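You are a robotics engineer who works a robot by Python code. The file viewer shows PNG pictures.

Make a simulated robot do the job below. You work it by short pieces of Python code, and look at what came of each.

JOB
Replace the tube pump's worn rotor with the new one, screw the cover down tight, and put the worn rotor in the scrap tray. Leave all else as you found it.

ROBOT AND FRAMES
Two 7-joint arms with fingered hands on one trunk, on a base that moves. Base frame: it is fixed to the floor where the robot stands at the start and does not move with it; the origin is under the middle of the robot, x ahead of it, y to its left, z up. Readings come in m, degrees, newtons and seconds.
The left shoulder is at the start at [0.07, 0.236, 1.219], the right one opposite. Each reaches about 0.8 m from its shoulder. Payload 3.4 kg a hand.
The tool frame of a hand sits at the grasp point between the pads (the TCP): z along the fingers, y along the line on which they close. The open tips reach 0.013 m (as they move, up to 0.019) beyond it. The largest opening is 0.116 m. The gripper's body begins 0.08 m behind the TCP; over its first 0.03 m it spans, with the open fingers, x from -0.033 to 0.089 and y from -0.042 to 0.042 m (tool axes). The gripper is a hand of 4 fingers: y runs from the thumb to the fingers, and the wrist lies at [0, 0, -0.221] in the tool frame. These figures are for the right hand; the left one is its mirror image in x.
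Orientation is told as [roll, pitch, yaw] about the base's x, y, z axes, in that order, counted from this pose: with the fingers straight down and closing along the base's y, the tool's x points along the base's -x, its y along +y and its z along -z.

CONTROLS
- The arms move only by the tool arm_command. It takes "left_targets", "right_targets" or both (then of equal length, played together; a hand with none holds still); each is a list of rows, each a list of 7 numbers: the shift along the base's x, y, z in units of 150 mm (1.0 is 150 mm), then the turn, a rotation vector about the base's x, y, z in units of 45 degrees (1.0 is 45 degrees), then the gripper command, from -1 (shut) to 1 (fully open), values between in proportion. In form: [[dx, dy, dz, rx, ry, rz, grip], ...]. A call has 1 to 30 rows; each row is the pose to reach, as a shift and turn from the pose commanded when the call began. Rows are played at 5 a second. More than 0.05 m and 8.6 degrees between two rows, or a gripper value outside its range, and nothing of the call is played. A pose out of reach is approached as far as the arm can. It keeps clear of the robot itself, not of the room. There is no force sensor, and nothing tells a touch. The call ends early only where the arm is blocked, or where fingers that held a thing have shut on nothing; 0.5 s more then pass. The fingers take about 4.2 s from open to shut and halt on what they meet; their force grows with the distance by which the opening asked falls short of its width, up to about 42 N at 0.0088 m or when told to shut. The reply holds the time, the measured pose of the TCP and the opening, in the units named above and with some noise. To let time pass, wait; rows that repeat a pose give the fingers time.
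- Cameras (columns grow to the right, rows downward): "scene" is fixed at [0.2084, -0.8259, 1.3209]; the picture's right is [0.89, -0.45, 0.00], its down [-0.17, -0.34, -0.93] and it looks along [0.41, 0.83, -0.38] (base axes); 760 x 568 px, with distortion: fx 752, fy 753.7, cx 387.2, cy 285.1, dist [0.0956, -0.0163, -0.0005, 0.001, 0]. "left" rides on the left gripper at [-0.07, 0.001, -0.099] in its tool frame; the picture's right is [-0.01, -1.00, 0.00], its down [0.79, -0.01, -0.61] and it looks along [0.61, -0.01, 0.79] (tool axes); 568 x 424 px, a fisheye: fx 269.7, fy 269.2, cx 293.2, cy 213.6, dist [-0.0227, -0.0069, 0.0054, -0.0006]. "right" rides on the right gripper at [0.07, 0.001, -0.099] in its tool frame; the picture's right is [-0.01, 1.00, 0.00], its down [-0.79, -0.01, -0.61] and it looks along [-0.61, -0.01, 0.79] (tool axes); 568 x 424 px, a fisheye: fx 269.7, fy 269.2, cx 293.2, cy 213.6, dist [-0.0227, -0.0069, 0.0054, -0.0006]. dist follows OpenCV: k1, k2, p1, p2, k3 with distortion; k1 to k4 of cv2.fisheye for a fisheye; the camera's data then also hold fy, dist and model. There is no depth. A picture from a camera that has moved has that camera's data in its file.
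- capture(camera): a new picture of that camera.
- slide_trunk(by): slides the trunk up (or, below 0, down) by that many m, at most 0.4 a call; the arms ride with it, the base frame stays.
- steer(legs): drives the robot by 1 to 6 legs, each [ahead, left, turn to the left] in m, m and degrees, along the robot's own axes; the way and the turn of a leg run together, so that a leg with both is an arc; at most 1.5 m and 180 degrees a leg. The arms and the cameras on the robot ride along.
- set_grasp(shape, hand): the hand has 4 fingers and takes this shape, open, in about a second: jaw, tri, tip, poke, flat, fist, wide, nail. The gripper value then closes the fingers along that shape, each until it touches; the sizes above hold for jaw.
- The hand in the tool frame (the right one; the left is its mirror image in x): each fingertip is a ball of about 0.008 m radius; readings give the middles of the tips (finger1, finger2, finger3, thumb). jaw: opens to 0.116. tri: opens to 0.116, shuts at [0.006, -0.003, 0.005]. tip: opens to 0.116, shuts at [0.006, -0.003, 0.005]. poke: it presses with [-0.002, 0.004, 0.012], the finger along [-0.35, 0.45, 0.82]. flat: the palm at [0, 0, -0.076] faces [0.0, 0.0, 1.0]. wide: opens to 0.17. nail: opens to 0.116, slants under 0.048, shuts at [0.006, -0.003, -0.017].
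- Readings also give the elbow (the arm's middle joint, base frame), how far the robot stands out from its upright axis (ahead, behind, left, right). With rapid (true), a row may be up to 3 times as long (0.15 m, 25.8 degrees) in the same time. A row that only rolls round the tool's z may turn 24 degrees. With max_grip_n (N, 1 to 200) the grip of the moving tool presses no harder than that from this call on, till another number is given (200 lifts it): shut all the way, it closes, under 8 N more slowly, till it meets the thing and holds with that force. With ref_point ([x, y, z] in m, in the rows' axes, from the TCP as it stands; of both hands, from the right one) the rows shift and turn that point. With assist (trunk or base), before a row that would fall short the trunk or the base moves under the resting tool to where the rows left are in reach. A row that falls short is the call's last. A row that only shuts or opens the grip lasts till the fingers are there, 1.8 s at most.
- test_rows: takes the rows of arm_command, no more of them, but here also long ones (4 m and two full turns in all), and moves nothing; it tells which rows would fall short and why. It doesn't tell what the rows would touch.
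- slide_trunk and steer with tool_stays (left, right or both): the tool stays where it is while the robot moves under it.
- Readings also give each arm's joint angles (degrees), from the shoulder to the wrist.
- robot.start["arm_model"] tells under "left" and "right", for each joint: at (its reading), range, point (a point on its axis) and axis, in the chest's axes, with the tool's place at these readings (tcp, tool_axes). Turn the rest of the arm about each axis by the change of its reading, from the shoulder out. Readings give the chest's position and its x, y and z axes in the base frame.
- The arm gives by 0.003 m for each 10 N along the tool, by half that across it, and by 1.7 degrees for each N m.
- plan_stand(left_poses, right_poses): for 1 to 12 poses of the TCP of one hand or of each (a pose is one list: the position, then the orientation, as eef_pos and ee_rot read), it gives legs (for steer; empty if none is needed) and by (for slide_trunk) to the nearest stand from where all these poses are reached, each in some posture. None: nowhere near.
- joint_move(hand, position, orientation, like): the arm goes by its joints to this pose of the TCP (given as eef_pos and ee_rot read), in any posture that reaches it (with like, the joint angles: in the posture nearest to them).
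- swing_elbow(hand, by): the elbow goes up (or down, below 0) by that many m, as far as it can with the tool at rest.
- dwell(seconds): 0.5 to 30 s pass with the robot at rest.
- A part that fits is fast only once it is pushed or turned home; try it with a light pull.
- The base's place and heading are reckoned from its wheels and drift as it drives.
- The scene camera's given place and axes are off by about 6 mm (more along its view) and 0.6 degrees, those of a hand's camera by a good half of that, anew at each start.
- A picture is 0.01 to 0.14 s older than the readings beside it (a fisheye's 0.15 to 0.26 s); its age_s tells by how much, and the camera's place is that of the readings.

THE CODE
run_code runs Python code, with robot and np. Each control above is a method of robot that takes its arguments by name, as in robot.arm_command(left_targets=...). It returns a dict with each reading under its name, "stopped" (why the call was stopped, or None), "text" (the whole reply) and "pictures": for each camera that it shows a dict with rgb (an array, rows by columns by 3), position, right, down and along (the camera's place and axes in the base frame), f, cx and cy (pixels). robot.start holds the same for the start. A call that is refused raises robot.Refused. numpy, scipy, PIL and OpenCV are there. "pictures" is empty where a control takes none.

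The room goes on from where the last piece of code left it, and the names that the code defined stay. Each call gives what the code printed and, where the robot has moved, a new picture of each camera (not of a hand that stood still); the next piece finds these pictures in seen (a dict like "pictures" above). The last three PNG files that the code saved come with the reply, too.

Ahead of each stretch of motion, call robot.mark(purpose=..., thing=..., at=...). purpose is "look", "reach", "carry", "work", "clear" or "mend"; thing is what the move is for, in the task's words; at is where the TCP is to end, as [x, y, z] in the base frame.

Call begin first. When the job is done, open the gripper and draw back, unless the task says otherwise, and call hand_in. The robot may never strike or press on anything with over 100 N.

Request:
begin()

```text
The code runs in /workdir/runs/start0.
time_s: 0.0
left_eef_pos: [0.4693, -0.006, 1.102]
left_ee_rot: [0.1, 0.0, 0.0]
left_gripper_width: 0.1158
left_shape: jaw
left_fingertips: [[-0.0194, 0.0656, 0.0053], [0.0186, 0.0668, 0.0053], [0.0193, -0.0655, 0.0049], [-0.0189, -0.0666, 0.0049]]
left_joint angles: [96.3, 11.9, -79.0, 81.4, -85.8, 103.0, -19.4]
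left_elbow: [0.3414, 0.2655, 1.2526]
right_eef_pos: [0.3617, -0.3687, 1.1048]
right_ee_rot: [0.1, 0.1, 0.0]
right_gripper_width: 0.1158
right_shape: jaw
right_fingertips: [[0.0192, 0.0666, 0.0044], [-0.0194, 0.0664, 0.0044], [-0.0192, -0.0663, 0.005], [0.0187, -0.066, 0.005]]
right_joint angles: [35.8, 81.5, -11.5, 120.9, -83.2, 114.6, 125.9]
right_elbow: [0.1201, -0.5067, 1.1978]
trunk travel left (down, up): [-0.725, 0.215]
robot x, y, heading: [0.0018, 0.0004, 0.3]
stands out: [0.565, 0.263, 0.329, 0.576]
chest position: [0.0035, -0.0018, 1.2186]
chest axes: [[1.0, 0.0, -0.0025], [0.0, 1.0, 0.0014], [0.0025, -0.0014, 1.0]]
at 0 s; pictures: scene, right, left
```

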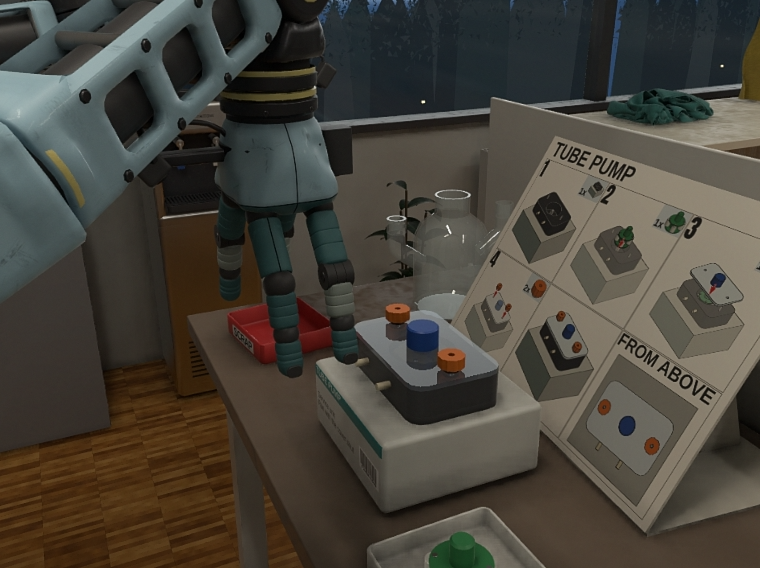

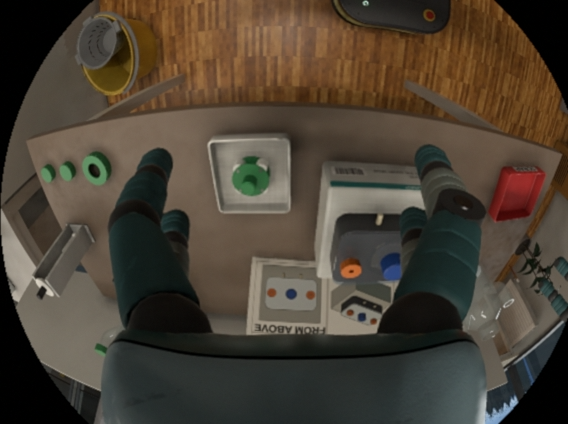

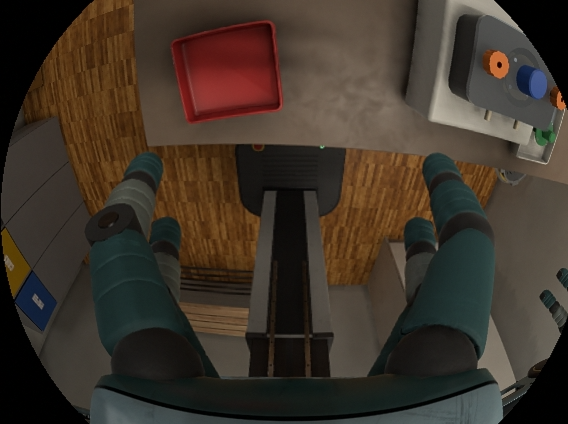

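```python
from PIL import Image
import cv2
print(robot.start.keys())
P=robot.start['pictures']
for k,v in P.items():
    print(k,{a:b for a,b in v.items() if a!='rgb'})
def crop(p,box,s,name):
    im=Image.fromarray(np.asarray(p['rgb']).astype(np.uint8)).crop(box)
    im=im.resize((int(im.width*s),int(im.height*s)),Image.BICUBIC); im.save(name)
crop(P['scene'],(440,120,760,540),3,'a.png')
crop(P['scene'],(300,280,560,568),4,'b.png')
crop(P['right'],(190,110,450,340),4,'c.png')
print(robot.start['arm_model'])
```

```text
dict_keys(['stopped', 'text', 'time_s', 'left_eef_pos', 'left_ee_rot', 'left_gripper_width', 'left_shape', 'left_fingertips', 'left_joint angles', 'left_elbow', 'right_eef_pos', 'right_ee_rot', 'right_gripper_width', 'right_shape', 'right_fingertips', 'right_joint angles', 'right_elbow', 'trunk travel left (down, up)', 'robot x, y, heading', 'stands out', 'chest position', 'chest axes', 'pictures', 'arm_model'])
scene {'position': array([ 0.2084, -0.8259,  1.3209]), 'right': array([ 0.8945, -0.447 ,  0.    ]), 'down': array([-0.1687, -0.3376, -0.9261]), 'along': array([ 0.4139,  0.8284, -0.3773]), 'f': 752.0, 'cx': 387.2, 'cy': 285.1, 'fy': 753.7, 'dist': array([ 0.0956, -0.0163, -0.0005,  0.001 ,  0.    ]), 'model': 'radial', 'age_s': 0.081}
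right {'position': array([ 0.2927, -0.3685,  1.204 ]), 'right': array([0.0101, 1.    , 0.0023]), 'down': array([ 0.7946, -0.0094,  0.607 ]), 'along': array([ 0.607 , -0.0042, -0.7947]), 'f': 269.7, 'cx': 293.2, 'cy': 213.6, 'fy': 269.2, 'dist': array([-0.0227, -0.0069,  0.0054, -0.0006]), 'model': 'fisheye', 'age_s': 0.215}
left {'position': array([ 0.539 , -0.0045,  1.2012]), 'right': array([ 0.0095, -1.    , -0.003 ]), 'down': array([-0.7943, -0.0093,  0.6075]), 'along': array([-0.6074, -0.0034, -0.7944]), 'f': 269.7, 'cx': 293.2, 'cy': 213.6, 'fy': 269.2, 'dist': array([-0.0227, -0.0069,  0.0054, -0.0006]), 'model': 'fisheye', 'age_s': 0.189}
{'left': {'at': [96.26, 11.88, -78.98, 81.39, -85.77, 102.97, -19.42], 'range': [[-66.0, 170.0], [-23.0, 147.0], [-147.0, 147.0], [2.0, 144.0], [-164.0, 164.0], [-115.0, 115.0], [-172.0, 172.0]], 'point': [[0.0669, 0.1709, 0.0], [0.0669, 0.2378, -0.0001], [0.1467, 0.2547, 0.0089], [0.3381, 0.2666, 0.0358], [0.3962, 0.1874, 0.0601], [0.4629, -0.0022, 0.1071], [0.4632, -0.0023, 0.0521]], 'axis': [[0.0, -1.0, 0.0014], [-0.1116, 0.0014, 0.9938], [-0.9725, -0.2059, -0.1089], [0.1486, -0.1884, -0.9708], [-0.3231, 0.9186, -0.2277], [0.9431, 0.3326, 0.0038], [-0.0047, 0.0018, 1.0]], 'slides': [False, False, False, False, False, False, False], 'tcp': [0.4639, -0.0026, -0.1143], 'tool_axes': [[-1.0, -0.0002, -0.0047], [-0.0002, 1.0, -0.0018], [0.0047, -0.0018, -1.0]]}, 'right': {'at': [35.81, 81.49, -11.49, 120.92, -83.16, 114.57, 125.89], 'range': [[-66.0, 170.0], [-23.0, 147.0], [-147.0, 147.0], [2.0, 144.0], [-164.0, 164.0], [-115.0, 115.0], [-172.0, 172.0]], 'point': [[0.0669, -0.1674, 0.0005], [0.0669, -0.2343, 0.0006], [0.0741, -0.3155, -0.0091], [0.1168, -0.504, -0.0199], [0.2037, -0.476, 0.0239], [0.3554, -0.3658, 0.1101], [0.3556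, -0.3659, 0.0551]], 'axis': [[0.0, -1.0, 0.0014], [-0.8095, -0.0008, -0.5871], [0.0869, -0.9892, -0.1184], [-0.4078, -0.1437, 0.9017], [0.7352, 0.534, 0.4176], [-0.5863, 0.8101, -0.0039], [0.0039, -0.002, -1.0]], 'slides': [False, False, False, False, False, False, False], 'tcp': [0.3563, -0.3663, -0.1113], 'tool_axes': [[-1.0, -0.0001, -0.0039], [-0.0001, 1.0, -0.002], [0.0039, -0.002, -1.0]]}}
at 0 s; pictures: a.png, b.png, c.png
```

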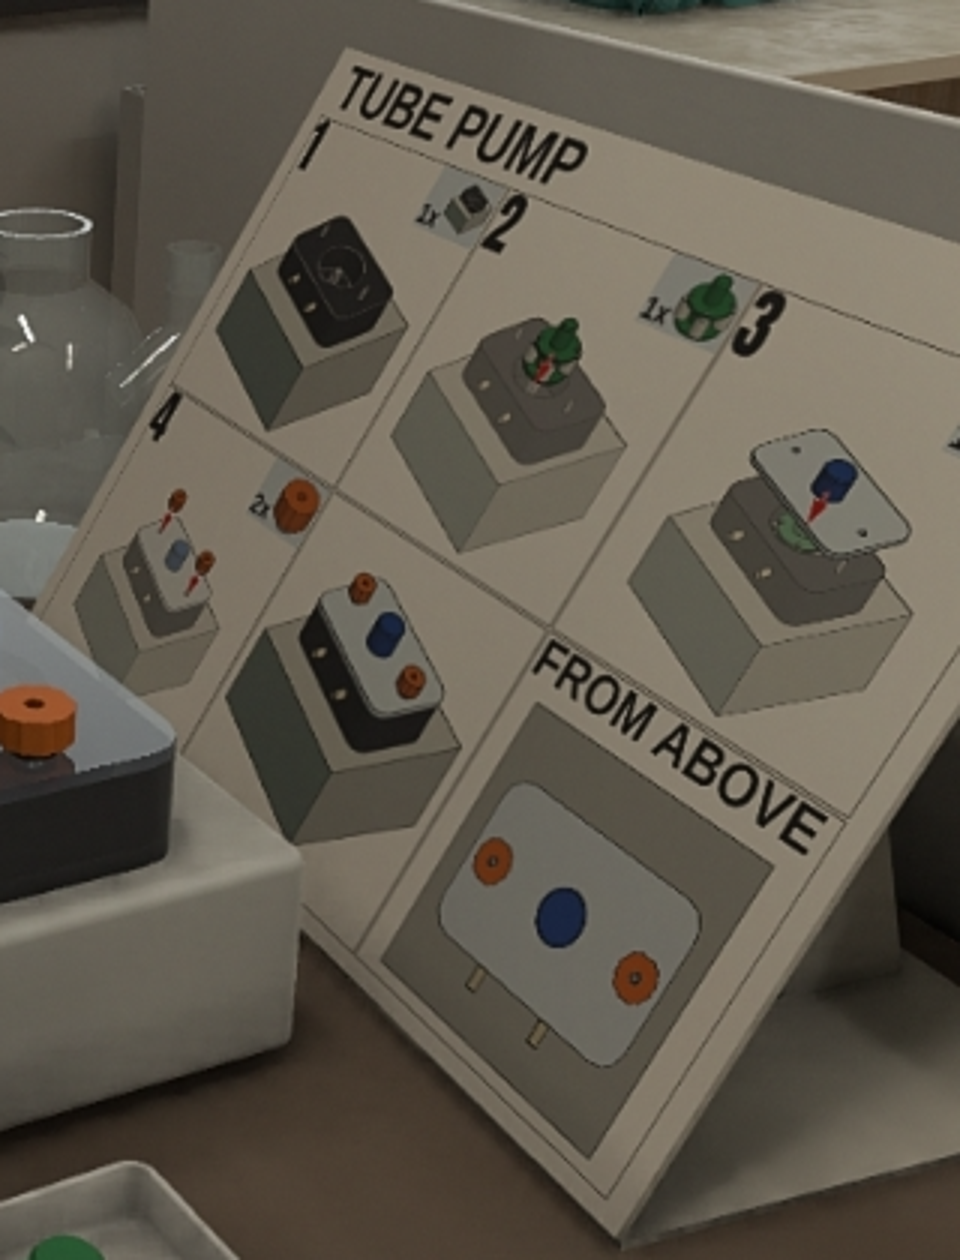

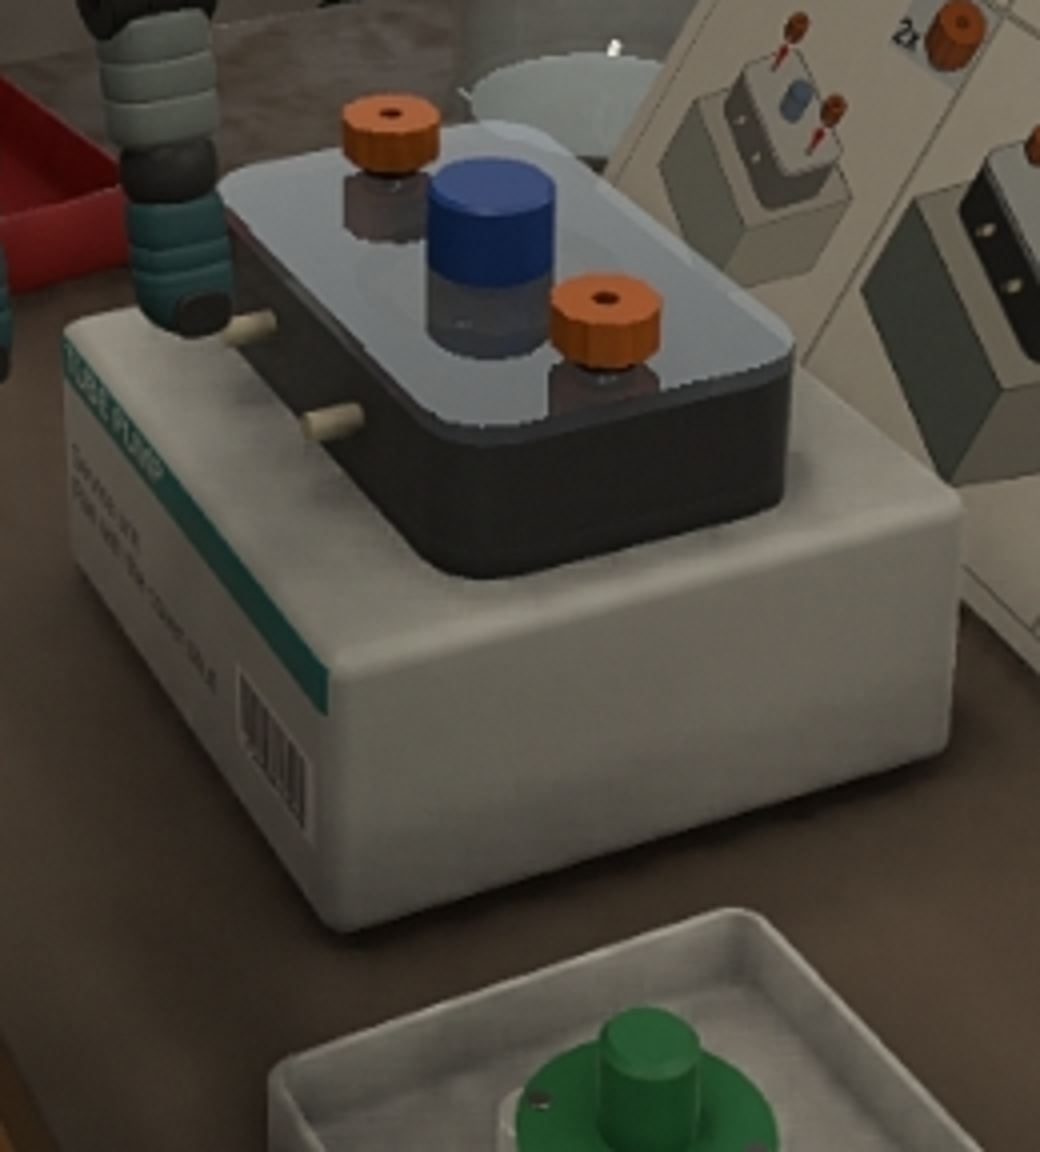

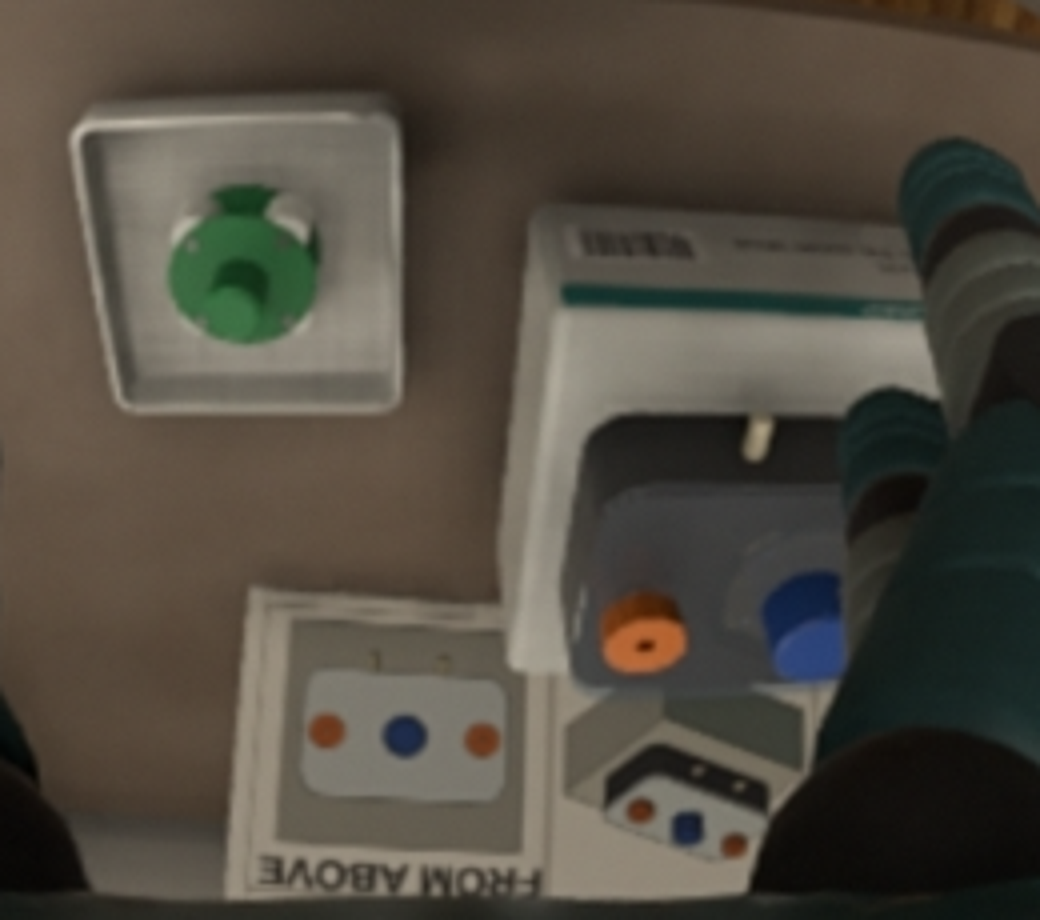

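```python
def Kof(p): return np.array([[p['f'],0,p['cx']],[0,p['fy'],p['cy']],[0,0,1.]])
def Rof(p): return np.stack([p['right'],p['down'],p['along']],1)
def ray(p,uv):
    pt=np.array(uv,float).reshape(-1,1,2)
    if p['model']=='fisheye': n=cv2.fisheye.undistortPoints(pt,Kof(p),np.array(p['dist'],float))
    else: n=cv2.undistortPoints(pt,Kof(p),np.array(p['dist'],float))
    n=n.reshape(-1,2); d=np.c_[n,np.ones(len(n))]@Rof(p).T
    d/=np.linalg.norm(d,axis=1)[:,None]
    return d[0] if np.ndim(uv)==1 else d
def proj(p,X):
    X1=np.atleast_2d(np.array(X,float)); c=(X1-p['position'])@np.linalg.inv(Rof(p)).T
    if p['model']=='fisheye':
        r=np.hypot(c[:,0],c[:,1]); th=np.arctan2(r,c[:,2]); k=p['dist']
        td=th*(1+k[0]*th**2+k[1]*th**4+k[2]*th**6+k[3]*th**8)
        uv=np.c_[p['f']*td*c[:,0]/(r+1e-12)+p['cx'],p['fy']*td*c[:,1]/(r+1e-12)+p['cy']]
    else:
        uv=cv2.projectPoints(c.reshape(-1,1,3),np.zeros(3),np.zeros(3),Kof(p),np.array(p['dist'],float))[0].reshape(-1,2)
    return uv[0] if np.ndim(X)==1 else uv
def onz(p,uv,z):
    d=ray(p,uv); 
    if d.ndim==1: return p['position']+d*(z-p['position'][2])/d[2]
    return p['position']+d*((z-p['position'][2])/d[:,2])[:,None]
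def tri(obs):
    A=np.zeros((3,3));b=np.zeros(3)
    for p,uv in obs:
        d=ray(p,uv);M=np.eye(3)-np.outer(d,d);A+=M;b+=M@p['position']
    X=np.linalg.solve(A,b)
    return X,[np.round(proj(p,X)-uv,1) for p,uv in obs]
from PIL import ImageDraw
def gcrop(p,box,s,name,step=10,pts=None,gain=1.0):
    a=np.clip(np.asarray(p['rgb']).astype(float)*gain,0,255).astype(np.uint8)
    im=Image.fromarray(a).crop(box)
    im=im.resize((int(im.width*s),int(im.height*s)),Image.BICUBIC)
    d=ImageDraw.Draw(im)
    for x in range((box[0]//step+1)*step,box[2],step):
        X=(x+.5-box[0])*s; d.line([(X,0),(X,8)],fill=(255,255,0)); d.text((X-8,10),str(x),fill=(255,255,0))
        for y in range((box[1]//step+1)*step,box[3],step):
            Y=(y+.5-box[1])*s; d.ellipse([X-1,Y-1,X+1,Y+1],fill=(255,255,0))
    for y in range((box[1]//step+1)*step,box[3],step):
        Y=(y+.5-box[1])*s; d.line([(0,Y),(8,Y)],fill=(255,255,0)); d.text((10,Y-5),str(y),fill=(255,255,0))
    if pts is not None:
        for u,v in pts:
            X=(u+.5-box[0])*s;Y=(v+.5-box[1])*s; d.ellipse([X-1.5,Y-1.5,X+1.5,Y+1.5],fill=(0,255,255))
    im.save(name)
def avgcap(cam,n=6):
    ps=[robot.capture(camera=cam)['pictures'][cam] for i in range(n)]
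    q=dict(ps[-1]); q['rgb']=np.mean([np.asarray(p['rgb'],float) for p in ps],0)
    for k in ['position','right','down','along']: q[k]=np.mean([p[k] for p in ps],0)
    return q
S0=avgcap('scene');L0=avgcap('left');R0=avgcap('right')
np.set_printoptions(precision=4,suppress=True)
gcrop(S0,(345,290,510,430),7,'a.png',gain=1.4)
gcrop(L0,(440,0,568,170),7,'b.png',gain=1.4)
gcrop(R0,(310,190,420,300),9,'c.png',gain=1.4)
print(robot.capture(camera='scene')['text'])
```

```text
taken
at 0 s; pictures: a.png, b.png, c.png
```

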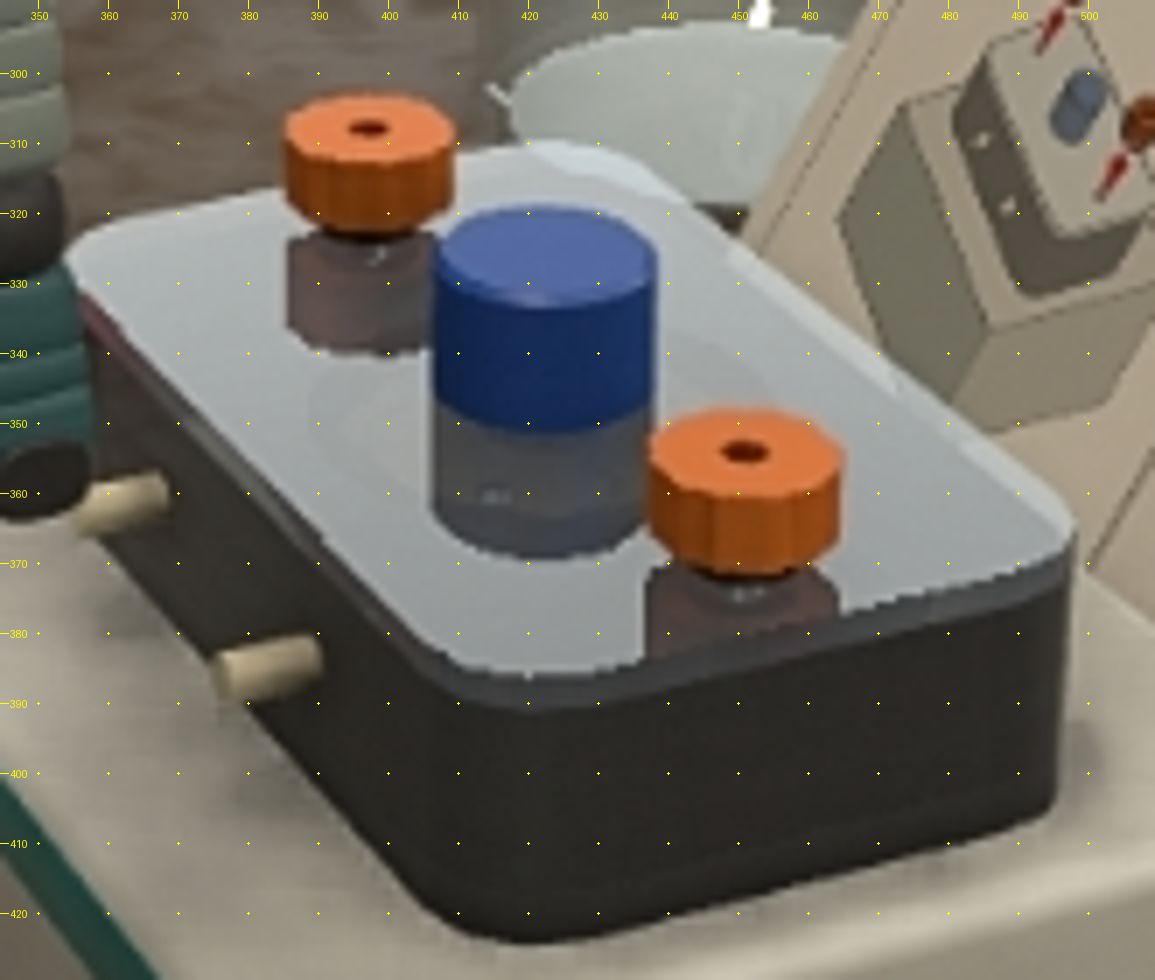

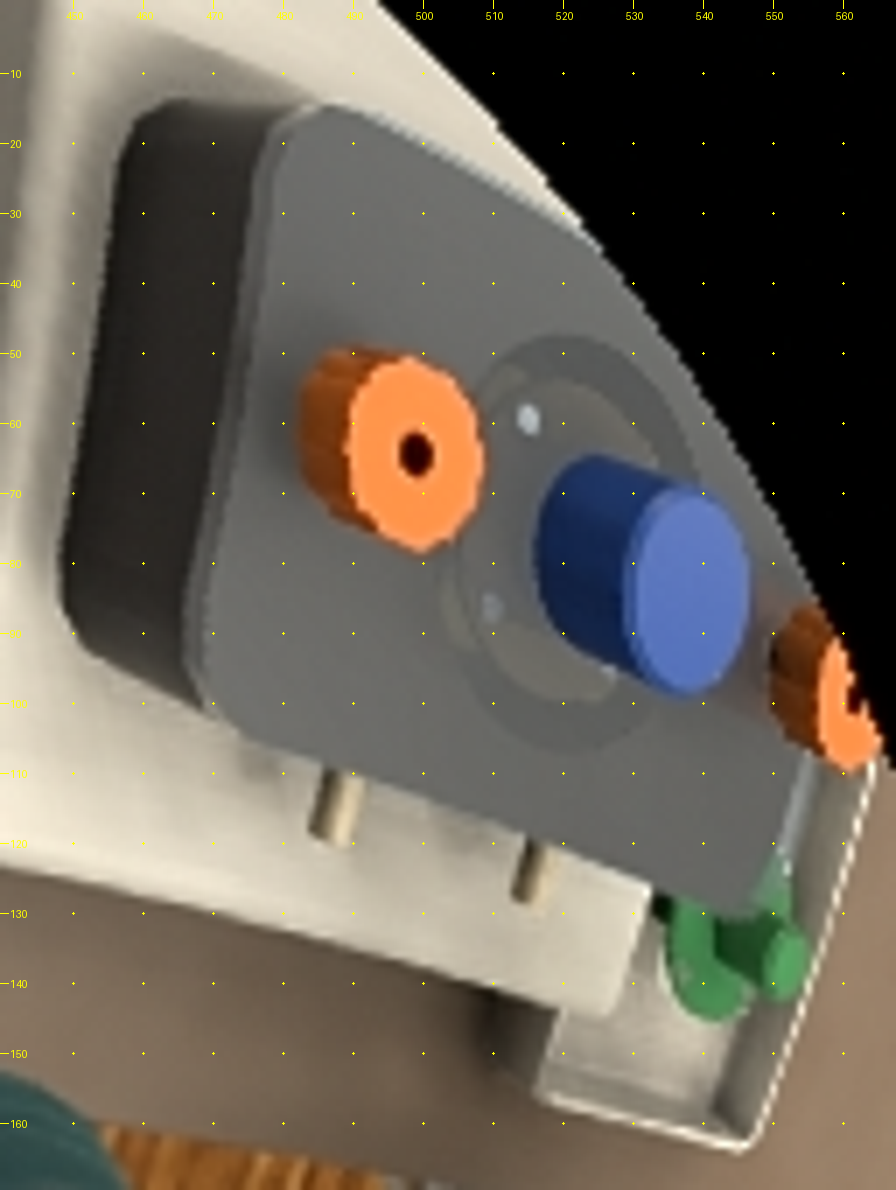

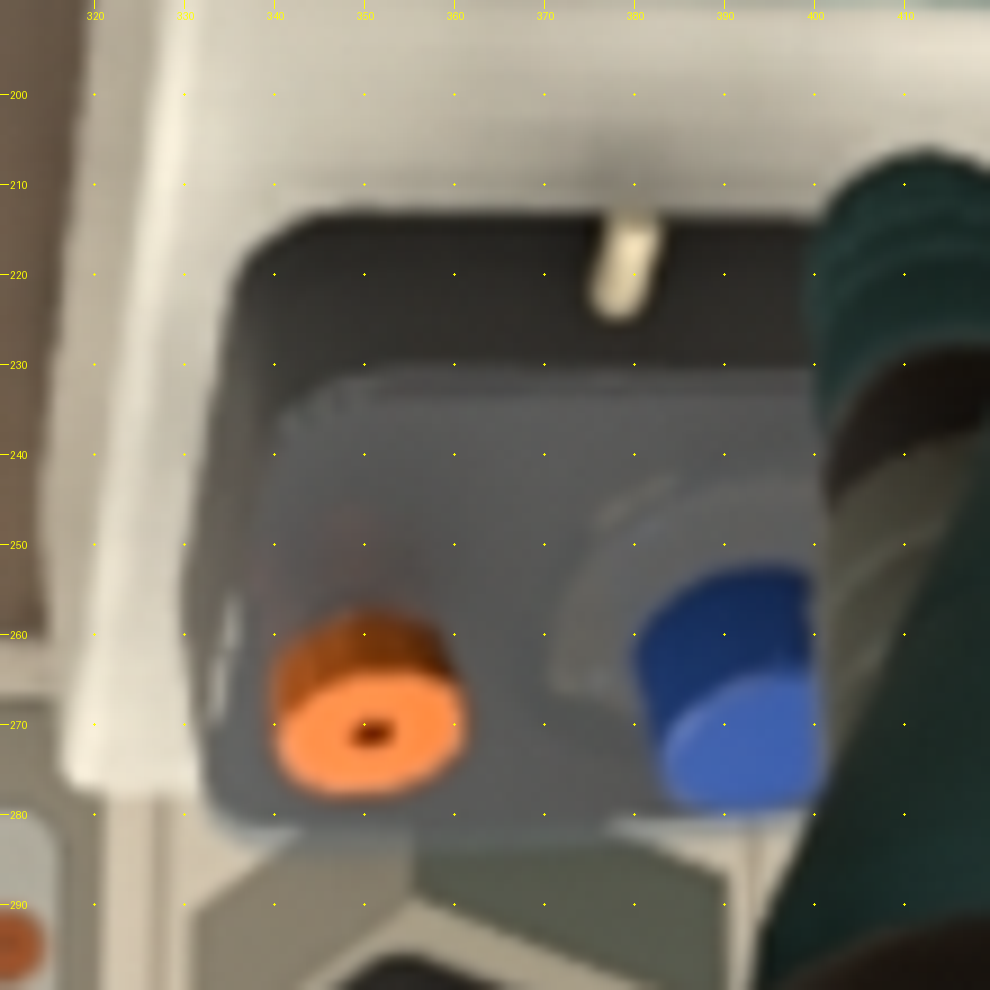

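```python
print('nutR',tri([(S0,(450.8,354.1)),(R0,(350.8,271.0)),(L0,(561.7,99.5))]))
print('nutR SR',tri([(S0,(450.8,354.1)),(R0,(350.8,271.0))]))
print('nutR LR',tri([(R0,(350.8,271.0)),(L0,(561.7,99.5))]))
print('nutL',tri([(S0,(397.2,307.8)),(L0,(499,64.4))]))
print('knob',tri([(S0,(422.3,325.8)),(L0,(538.1,83.8)),(R0,(395,272))]))
gcrop(S0,(300,340,560,568),4,'a.png',gain=1.4)
gcrop(R0,(195,120,305,225),9,'b.png',gain=1.4)
gcrop(L0,(130,0,568,180),3,'c.png',step=20,gain=1.4)
```

```text
nutR (array([ 0.5418, -0.2988,  0.9977]), [array([4.2, 1.6]), array([1.6, 2.1]), array([-1.7,  3. ])])
nutR SR (array([ 0.5343, -0.3025,  1.0019]), [array([-0.6,  0.9]), array([0.1, 0.8])])
nutR LR (array([ 0.5445, -0.3012,  0.9952]), [array([-0.9,  2. ]), array([-1.8,  0.6])])
nutL (array([ 0.5471, -0.1806,  0.9997]), [array([ 3.8, -1.4]), array([-2.5,  3.2])])
knob (array([ 0.5444, -0.2411,  1.0015]), [array([4.6, 1.6]), array([-2.2,  3.8]), array([1.6, 2.1])])
at 0 s; pictures: a.png, b.png, c.png
```

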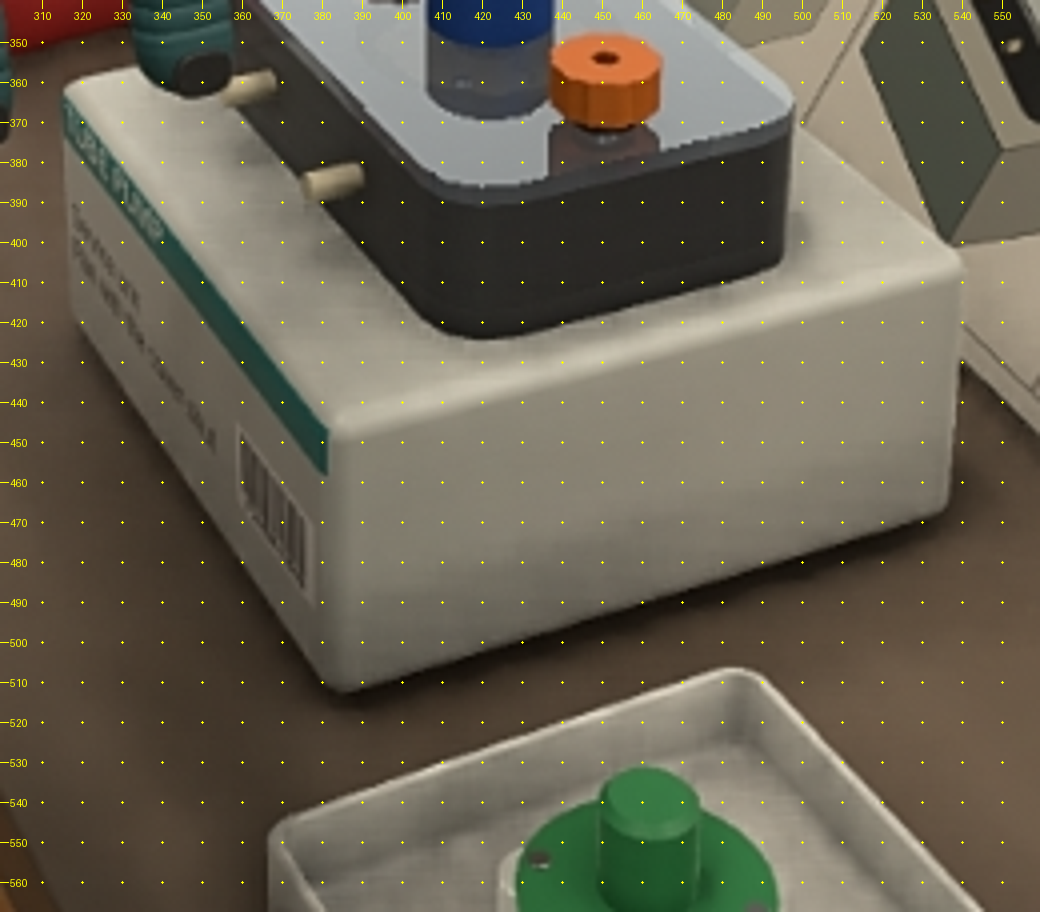

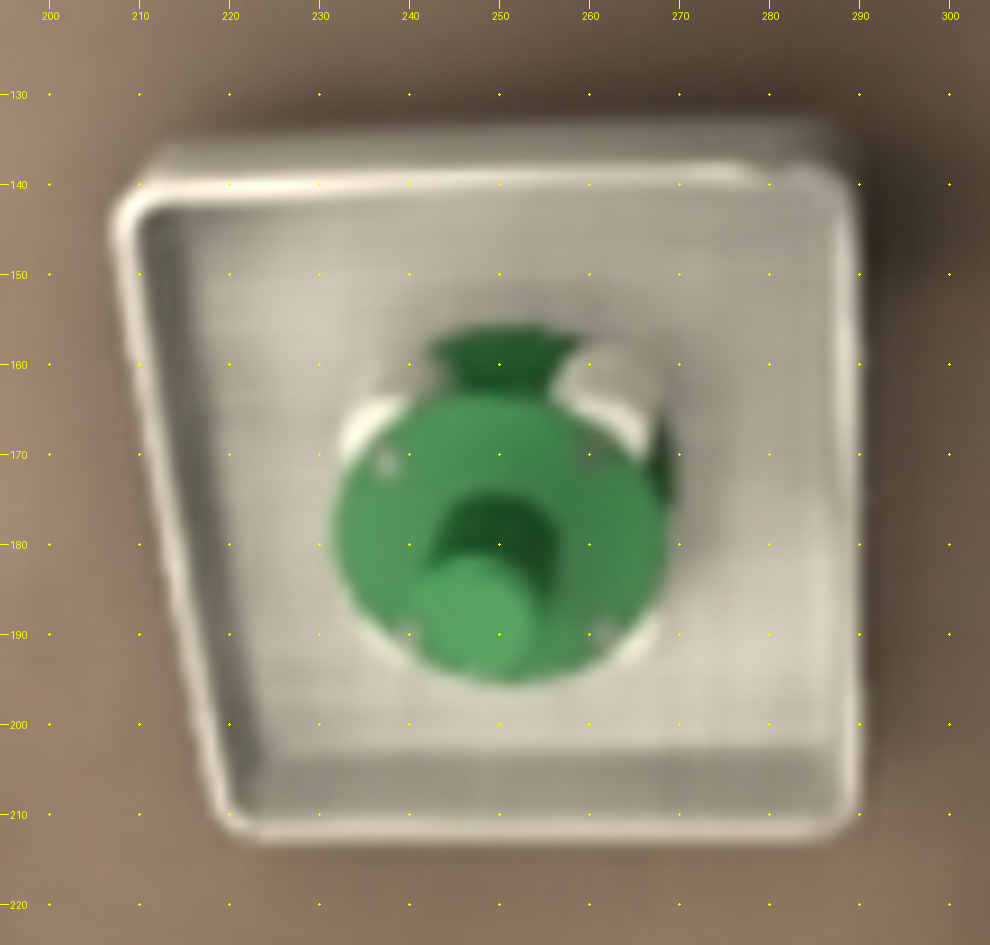

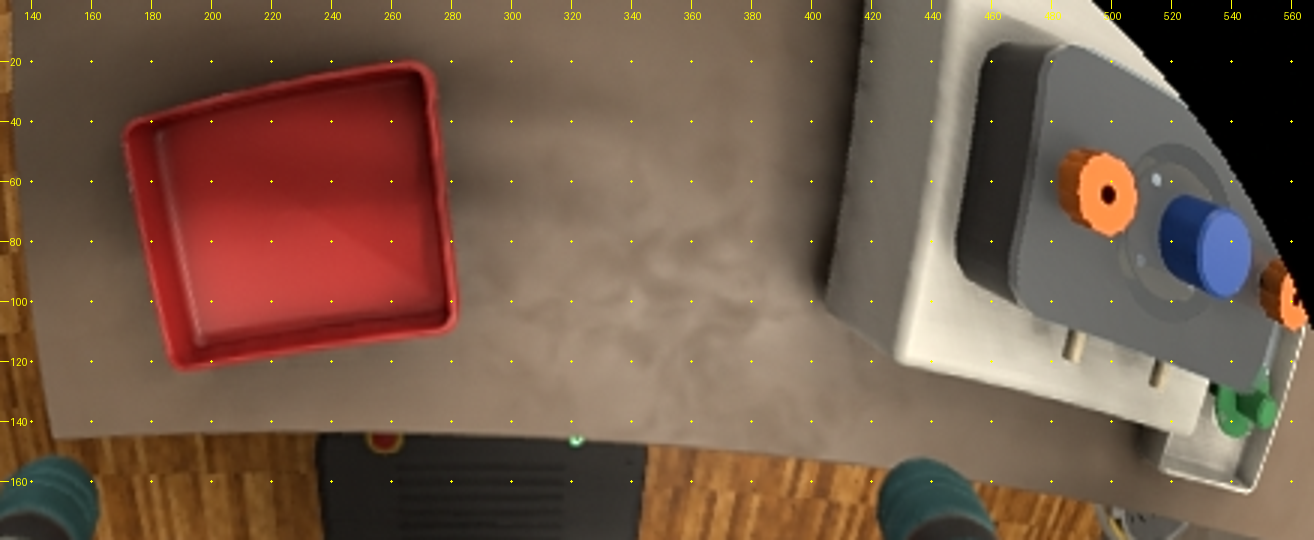

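```python
print('rotor top',tri([(S0,(461.6,539.3)),(R0,(247,188)),(L0,(552,137))]))
print('rotor top SR',tri([(S0,(461.6,539.3)),(R0,(247,188))]))
print('rotor pin',tri([(S0,(434.2,554.2)),(R0,(260.5,169.5))]),tri([(S0,(488.5,567)),(R0,(262,190))]))
print('tray corner',tri([(S0,(367,547)),(R0,(288,140))]),tri([(S0,(486,507)),(R0,(288,210.5))]))
print('tubeR tip',tri([(S0,(377,386.5)),(R0,(380,215)),(L0,(515,127.5))]))
print('box bottom corner',tri([(S0,(385,512)),(R0,(323,162))]))
print('box top corner',tri([(S0,(384,444)),(R0,(329,188)),(L0,(527,143))]))
zt=0.882
print('scrap',onz(L0,[(172,41),(272,21),(282,109),(188,122)],zt+.025), onz(S0,[(227,312),(267,338)],zt+.025))
print('table',onz(L0,[(147,145),(300,144),(420,150)],zt),onz(S0,[(188,315),(305,567)],zt),onz(R0,[(27,139),(290,104),(560,152)],zt))
print('board',onz(S0,[(647,534),(541,428)],zt),onz(R0,[(252,257),(315,262)],zt))
gcrop(S0,(180,170,560,420),3,'a.png',step=20,gain=1.4)
gcrop(R0,(0,60,568,424),2.2,'b.png',step=20,gain=1.4)
```

```text
rotor top (array([ 0.4763, -0.4277,  0.9112]), [array([4.5, 1.6]), array([1.3, 1.5]), array([-1. ,  2.2])])
rotor top SR (array([ 0.4716, -0.4284,  0.915 ]), [array([ 0., -0.]), array([ 0., -0.])])
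rotor pin (array([ 0.4569, -0.4121,  0.8934]), [array([-0.,  0.]), array([-0.,  0.])]) (array([ 0.5071, -0.4165,  0.8643]), [array([-0.,  0.]), array([-0.,  0.])])
tray corner (array([ 0.4164, -0.3754,  0.8886]), [array([ 1.6, -1. ]), array([ 0.1, -1.2])]) (array([ 0.5287, -0.3777,  0.8885]), [array([-0.6,  0.6]), array([0. , 0.5])])
tubeR tip (array([ 0.4827, -0.2652,  0.9617]), [array([4.7, 1.4]), array([1.4, 1.1]), array([-1.4,  3.2])])
box bottom corner (array([ 0.4551, -0.3289,  0.8753]), [array([ 0.6, -0.5]), array([ 0. , -0.5])])
box top corner (array([ 0.4602, -0.3257,  0.9401]), [array([5.1, 2.6]), array([1.9, 2. ]), array([-1.3,  3.4])])
scrap [[0.5505 0.129  0.907 ]
 [0.5605 0.0181 0.907 ]
 [0.4598 0.008  0.907 ]
 [0.4493 0.12   0.907 ]] [[ 0.4284  0.0935  0.907 ]
 [ 0.4513 -0.0058  0.907 ]]
table [[ 0.4141  0.2007  0.882 ]
 [ 0.4065 -0.0134  0.882 ]
 [ 0.4075 -0.1796  0.882 ]] [[ 0.3905  0.1634  0.882 ]
 [ 0.364  -0.367   0.882 ]] [[ 0.3555 -0.87    0.882 ]
 [ 0.3727 -0.3724  0.882 ]
 [ 0.3921  0.1563  0.882 ]]
board [[ 0.6375 -0.4578  0.882 ]
 [ 0.6569 -0.2895  0.882 ]] [[ 0.6334 -0.4432  0.882 ]
 [ 0.6471 -0.3327  0.882 ]]
at 0 s; pictures: a.png, b.png
```

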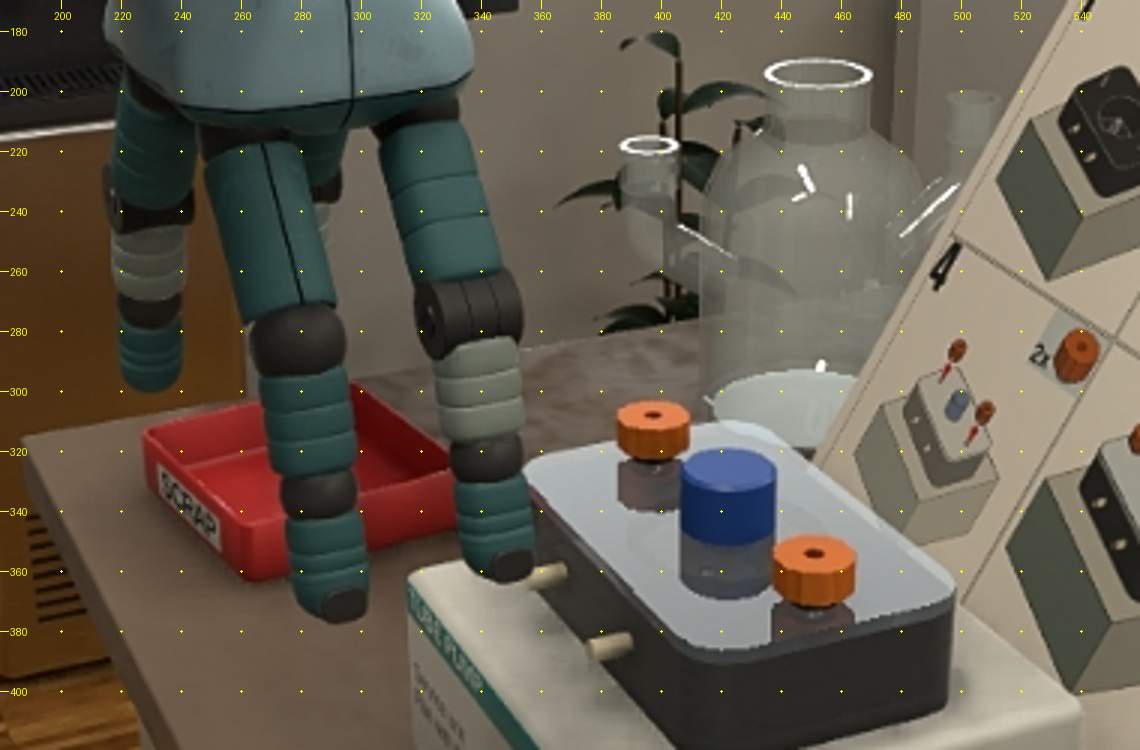

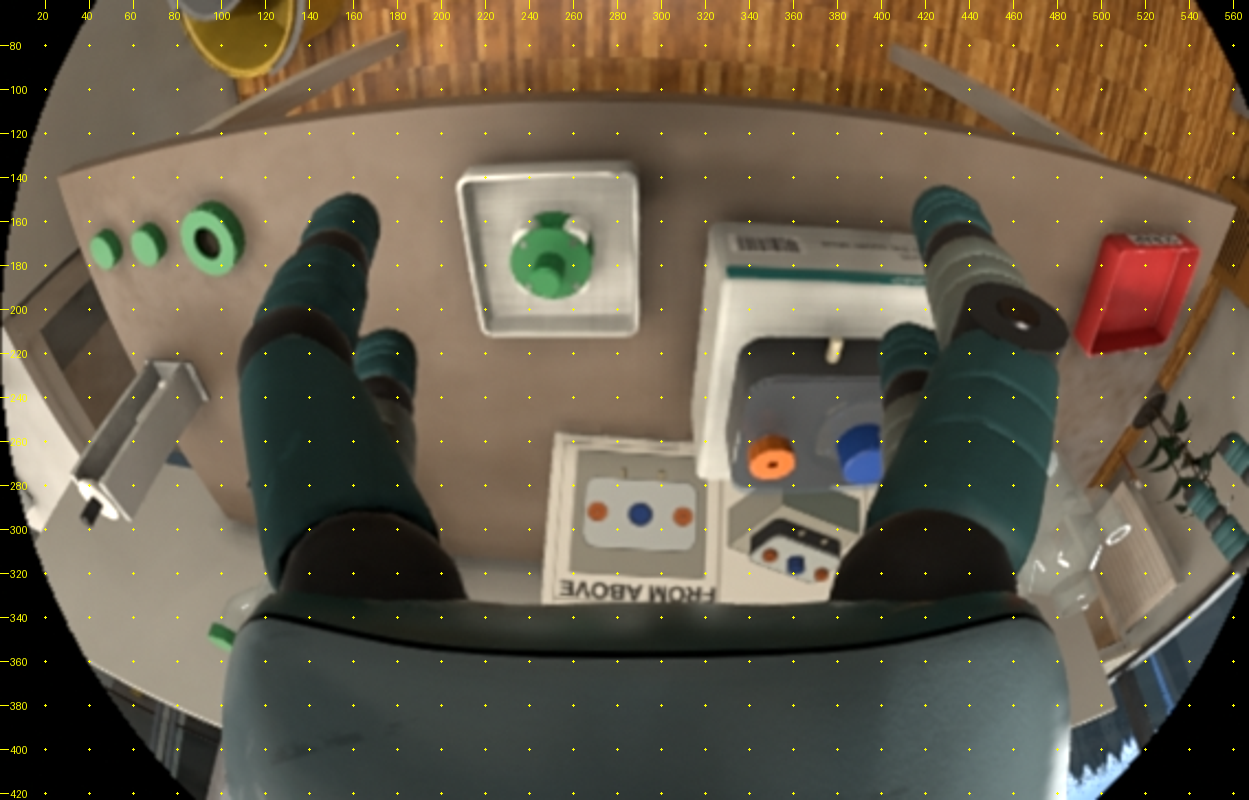

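```python
from scipy.spatial.transform import Rotation as Rot
RB=np.diag([-1.,1,-1])
def toolR(rpy): return Rot.from_euler('xyz',rpy,degrees=True).as_matrix()@RB
def tipsW(r,h='right'):
    return np.array(r[h+'_eef_pos'])+np.array(r[h+'_fingertips'])@toolR(r[h+'_ee_rot']).T
def ballpts(p,C,rad=0.008,n=24):
    out=[]
    for c in np.atleast_2d(C):
        d=c-p['position'];d/=np.linalg.norm(d);a=np.cross(d,[0.1,0.2,1]);a/=np.linalg.norm(a);b=np.cross(d,a)
        t=np.linspace(0,2*np.pi,n,endpoint=False)
        out+=list(proj(p,c+rad*(np.outer(np.cos(t),a)+np.outer(np.sin(t),b))))+[proj(p,c)]
    return out
st=robot.start
gcrop(S0,(200,240,380,390),6,'a.png',pts=ballpts(S0,tipsW(st))+ballpts(S0,tipsW(st,'left')),gain=1.8)
gcrop(R0,(120,130,470,260),4,'b.png',pts=ballpts(R0,tipsW(st)),gain=1.8)
gcrop(L0,(115,135,475,260),4,'c.png',pts=ballpts(L0,tipsW(st,'left')),gain=1.8)
print(robot.plan_stand(right_poses=[[0.54,-0.3,0.99,0,0,0],[0.547,-0.18,0.99,0,0,0],[0.5,0.06,0.92,0,0,0],[0.47,-0.07,0.885,0,0,0],[0.47,-0.58,0.89,0,0,0],[0.547,-0.18,1.08,0,0,0]]))
print('flask',tri([(S0,(452,194)),(R0,(507,303))]))
print('washers',onz(R0,[(97,168),(67,171),(47,172),(92,240),(70,225)],0.878))
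print(onz(R0,[(208,140),(289,139),(289,212),(220,212)],0.889))
```

```text
{'stopped': None, 'text': 'legs: [[0.15, 0.0, 0.0]]\nby: 0.0', 'legs': [[0.15, 0.0, 0.0]], 'by': 0.0, 'pictures': {}}
flask (array([0.8417, 0.2268, 0.9559]), [array([-7.9, 17.5]), array([ 1.2, 10.7])])
washers [[ 0.4429 -0.6934  0.878 ]
 [ 0.44   -0.7772  0.878 ]
 [ 0.4347 -0.8451  0.878 ]
 [ 0.6076 -0.8     0.878 ]
 [ 0.5669 -0.8505  0.878 ]]
[[ 0.4131 -0.4782  0.889 ]
 [ 0.4165 -0.3742  0.889 ]
 [ 0.5303 -0.3763  0.889 ]
 [ 0.529  -0.48    0.889 ]]
at 0 s; pictures: scene, a.png, b.png, c.png
```

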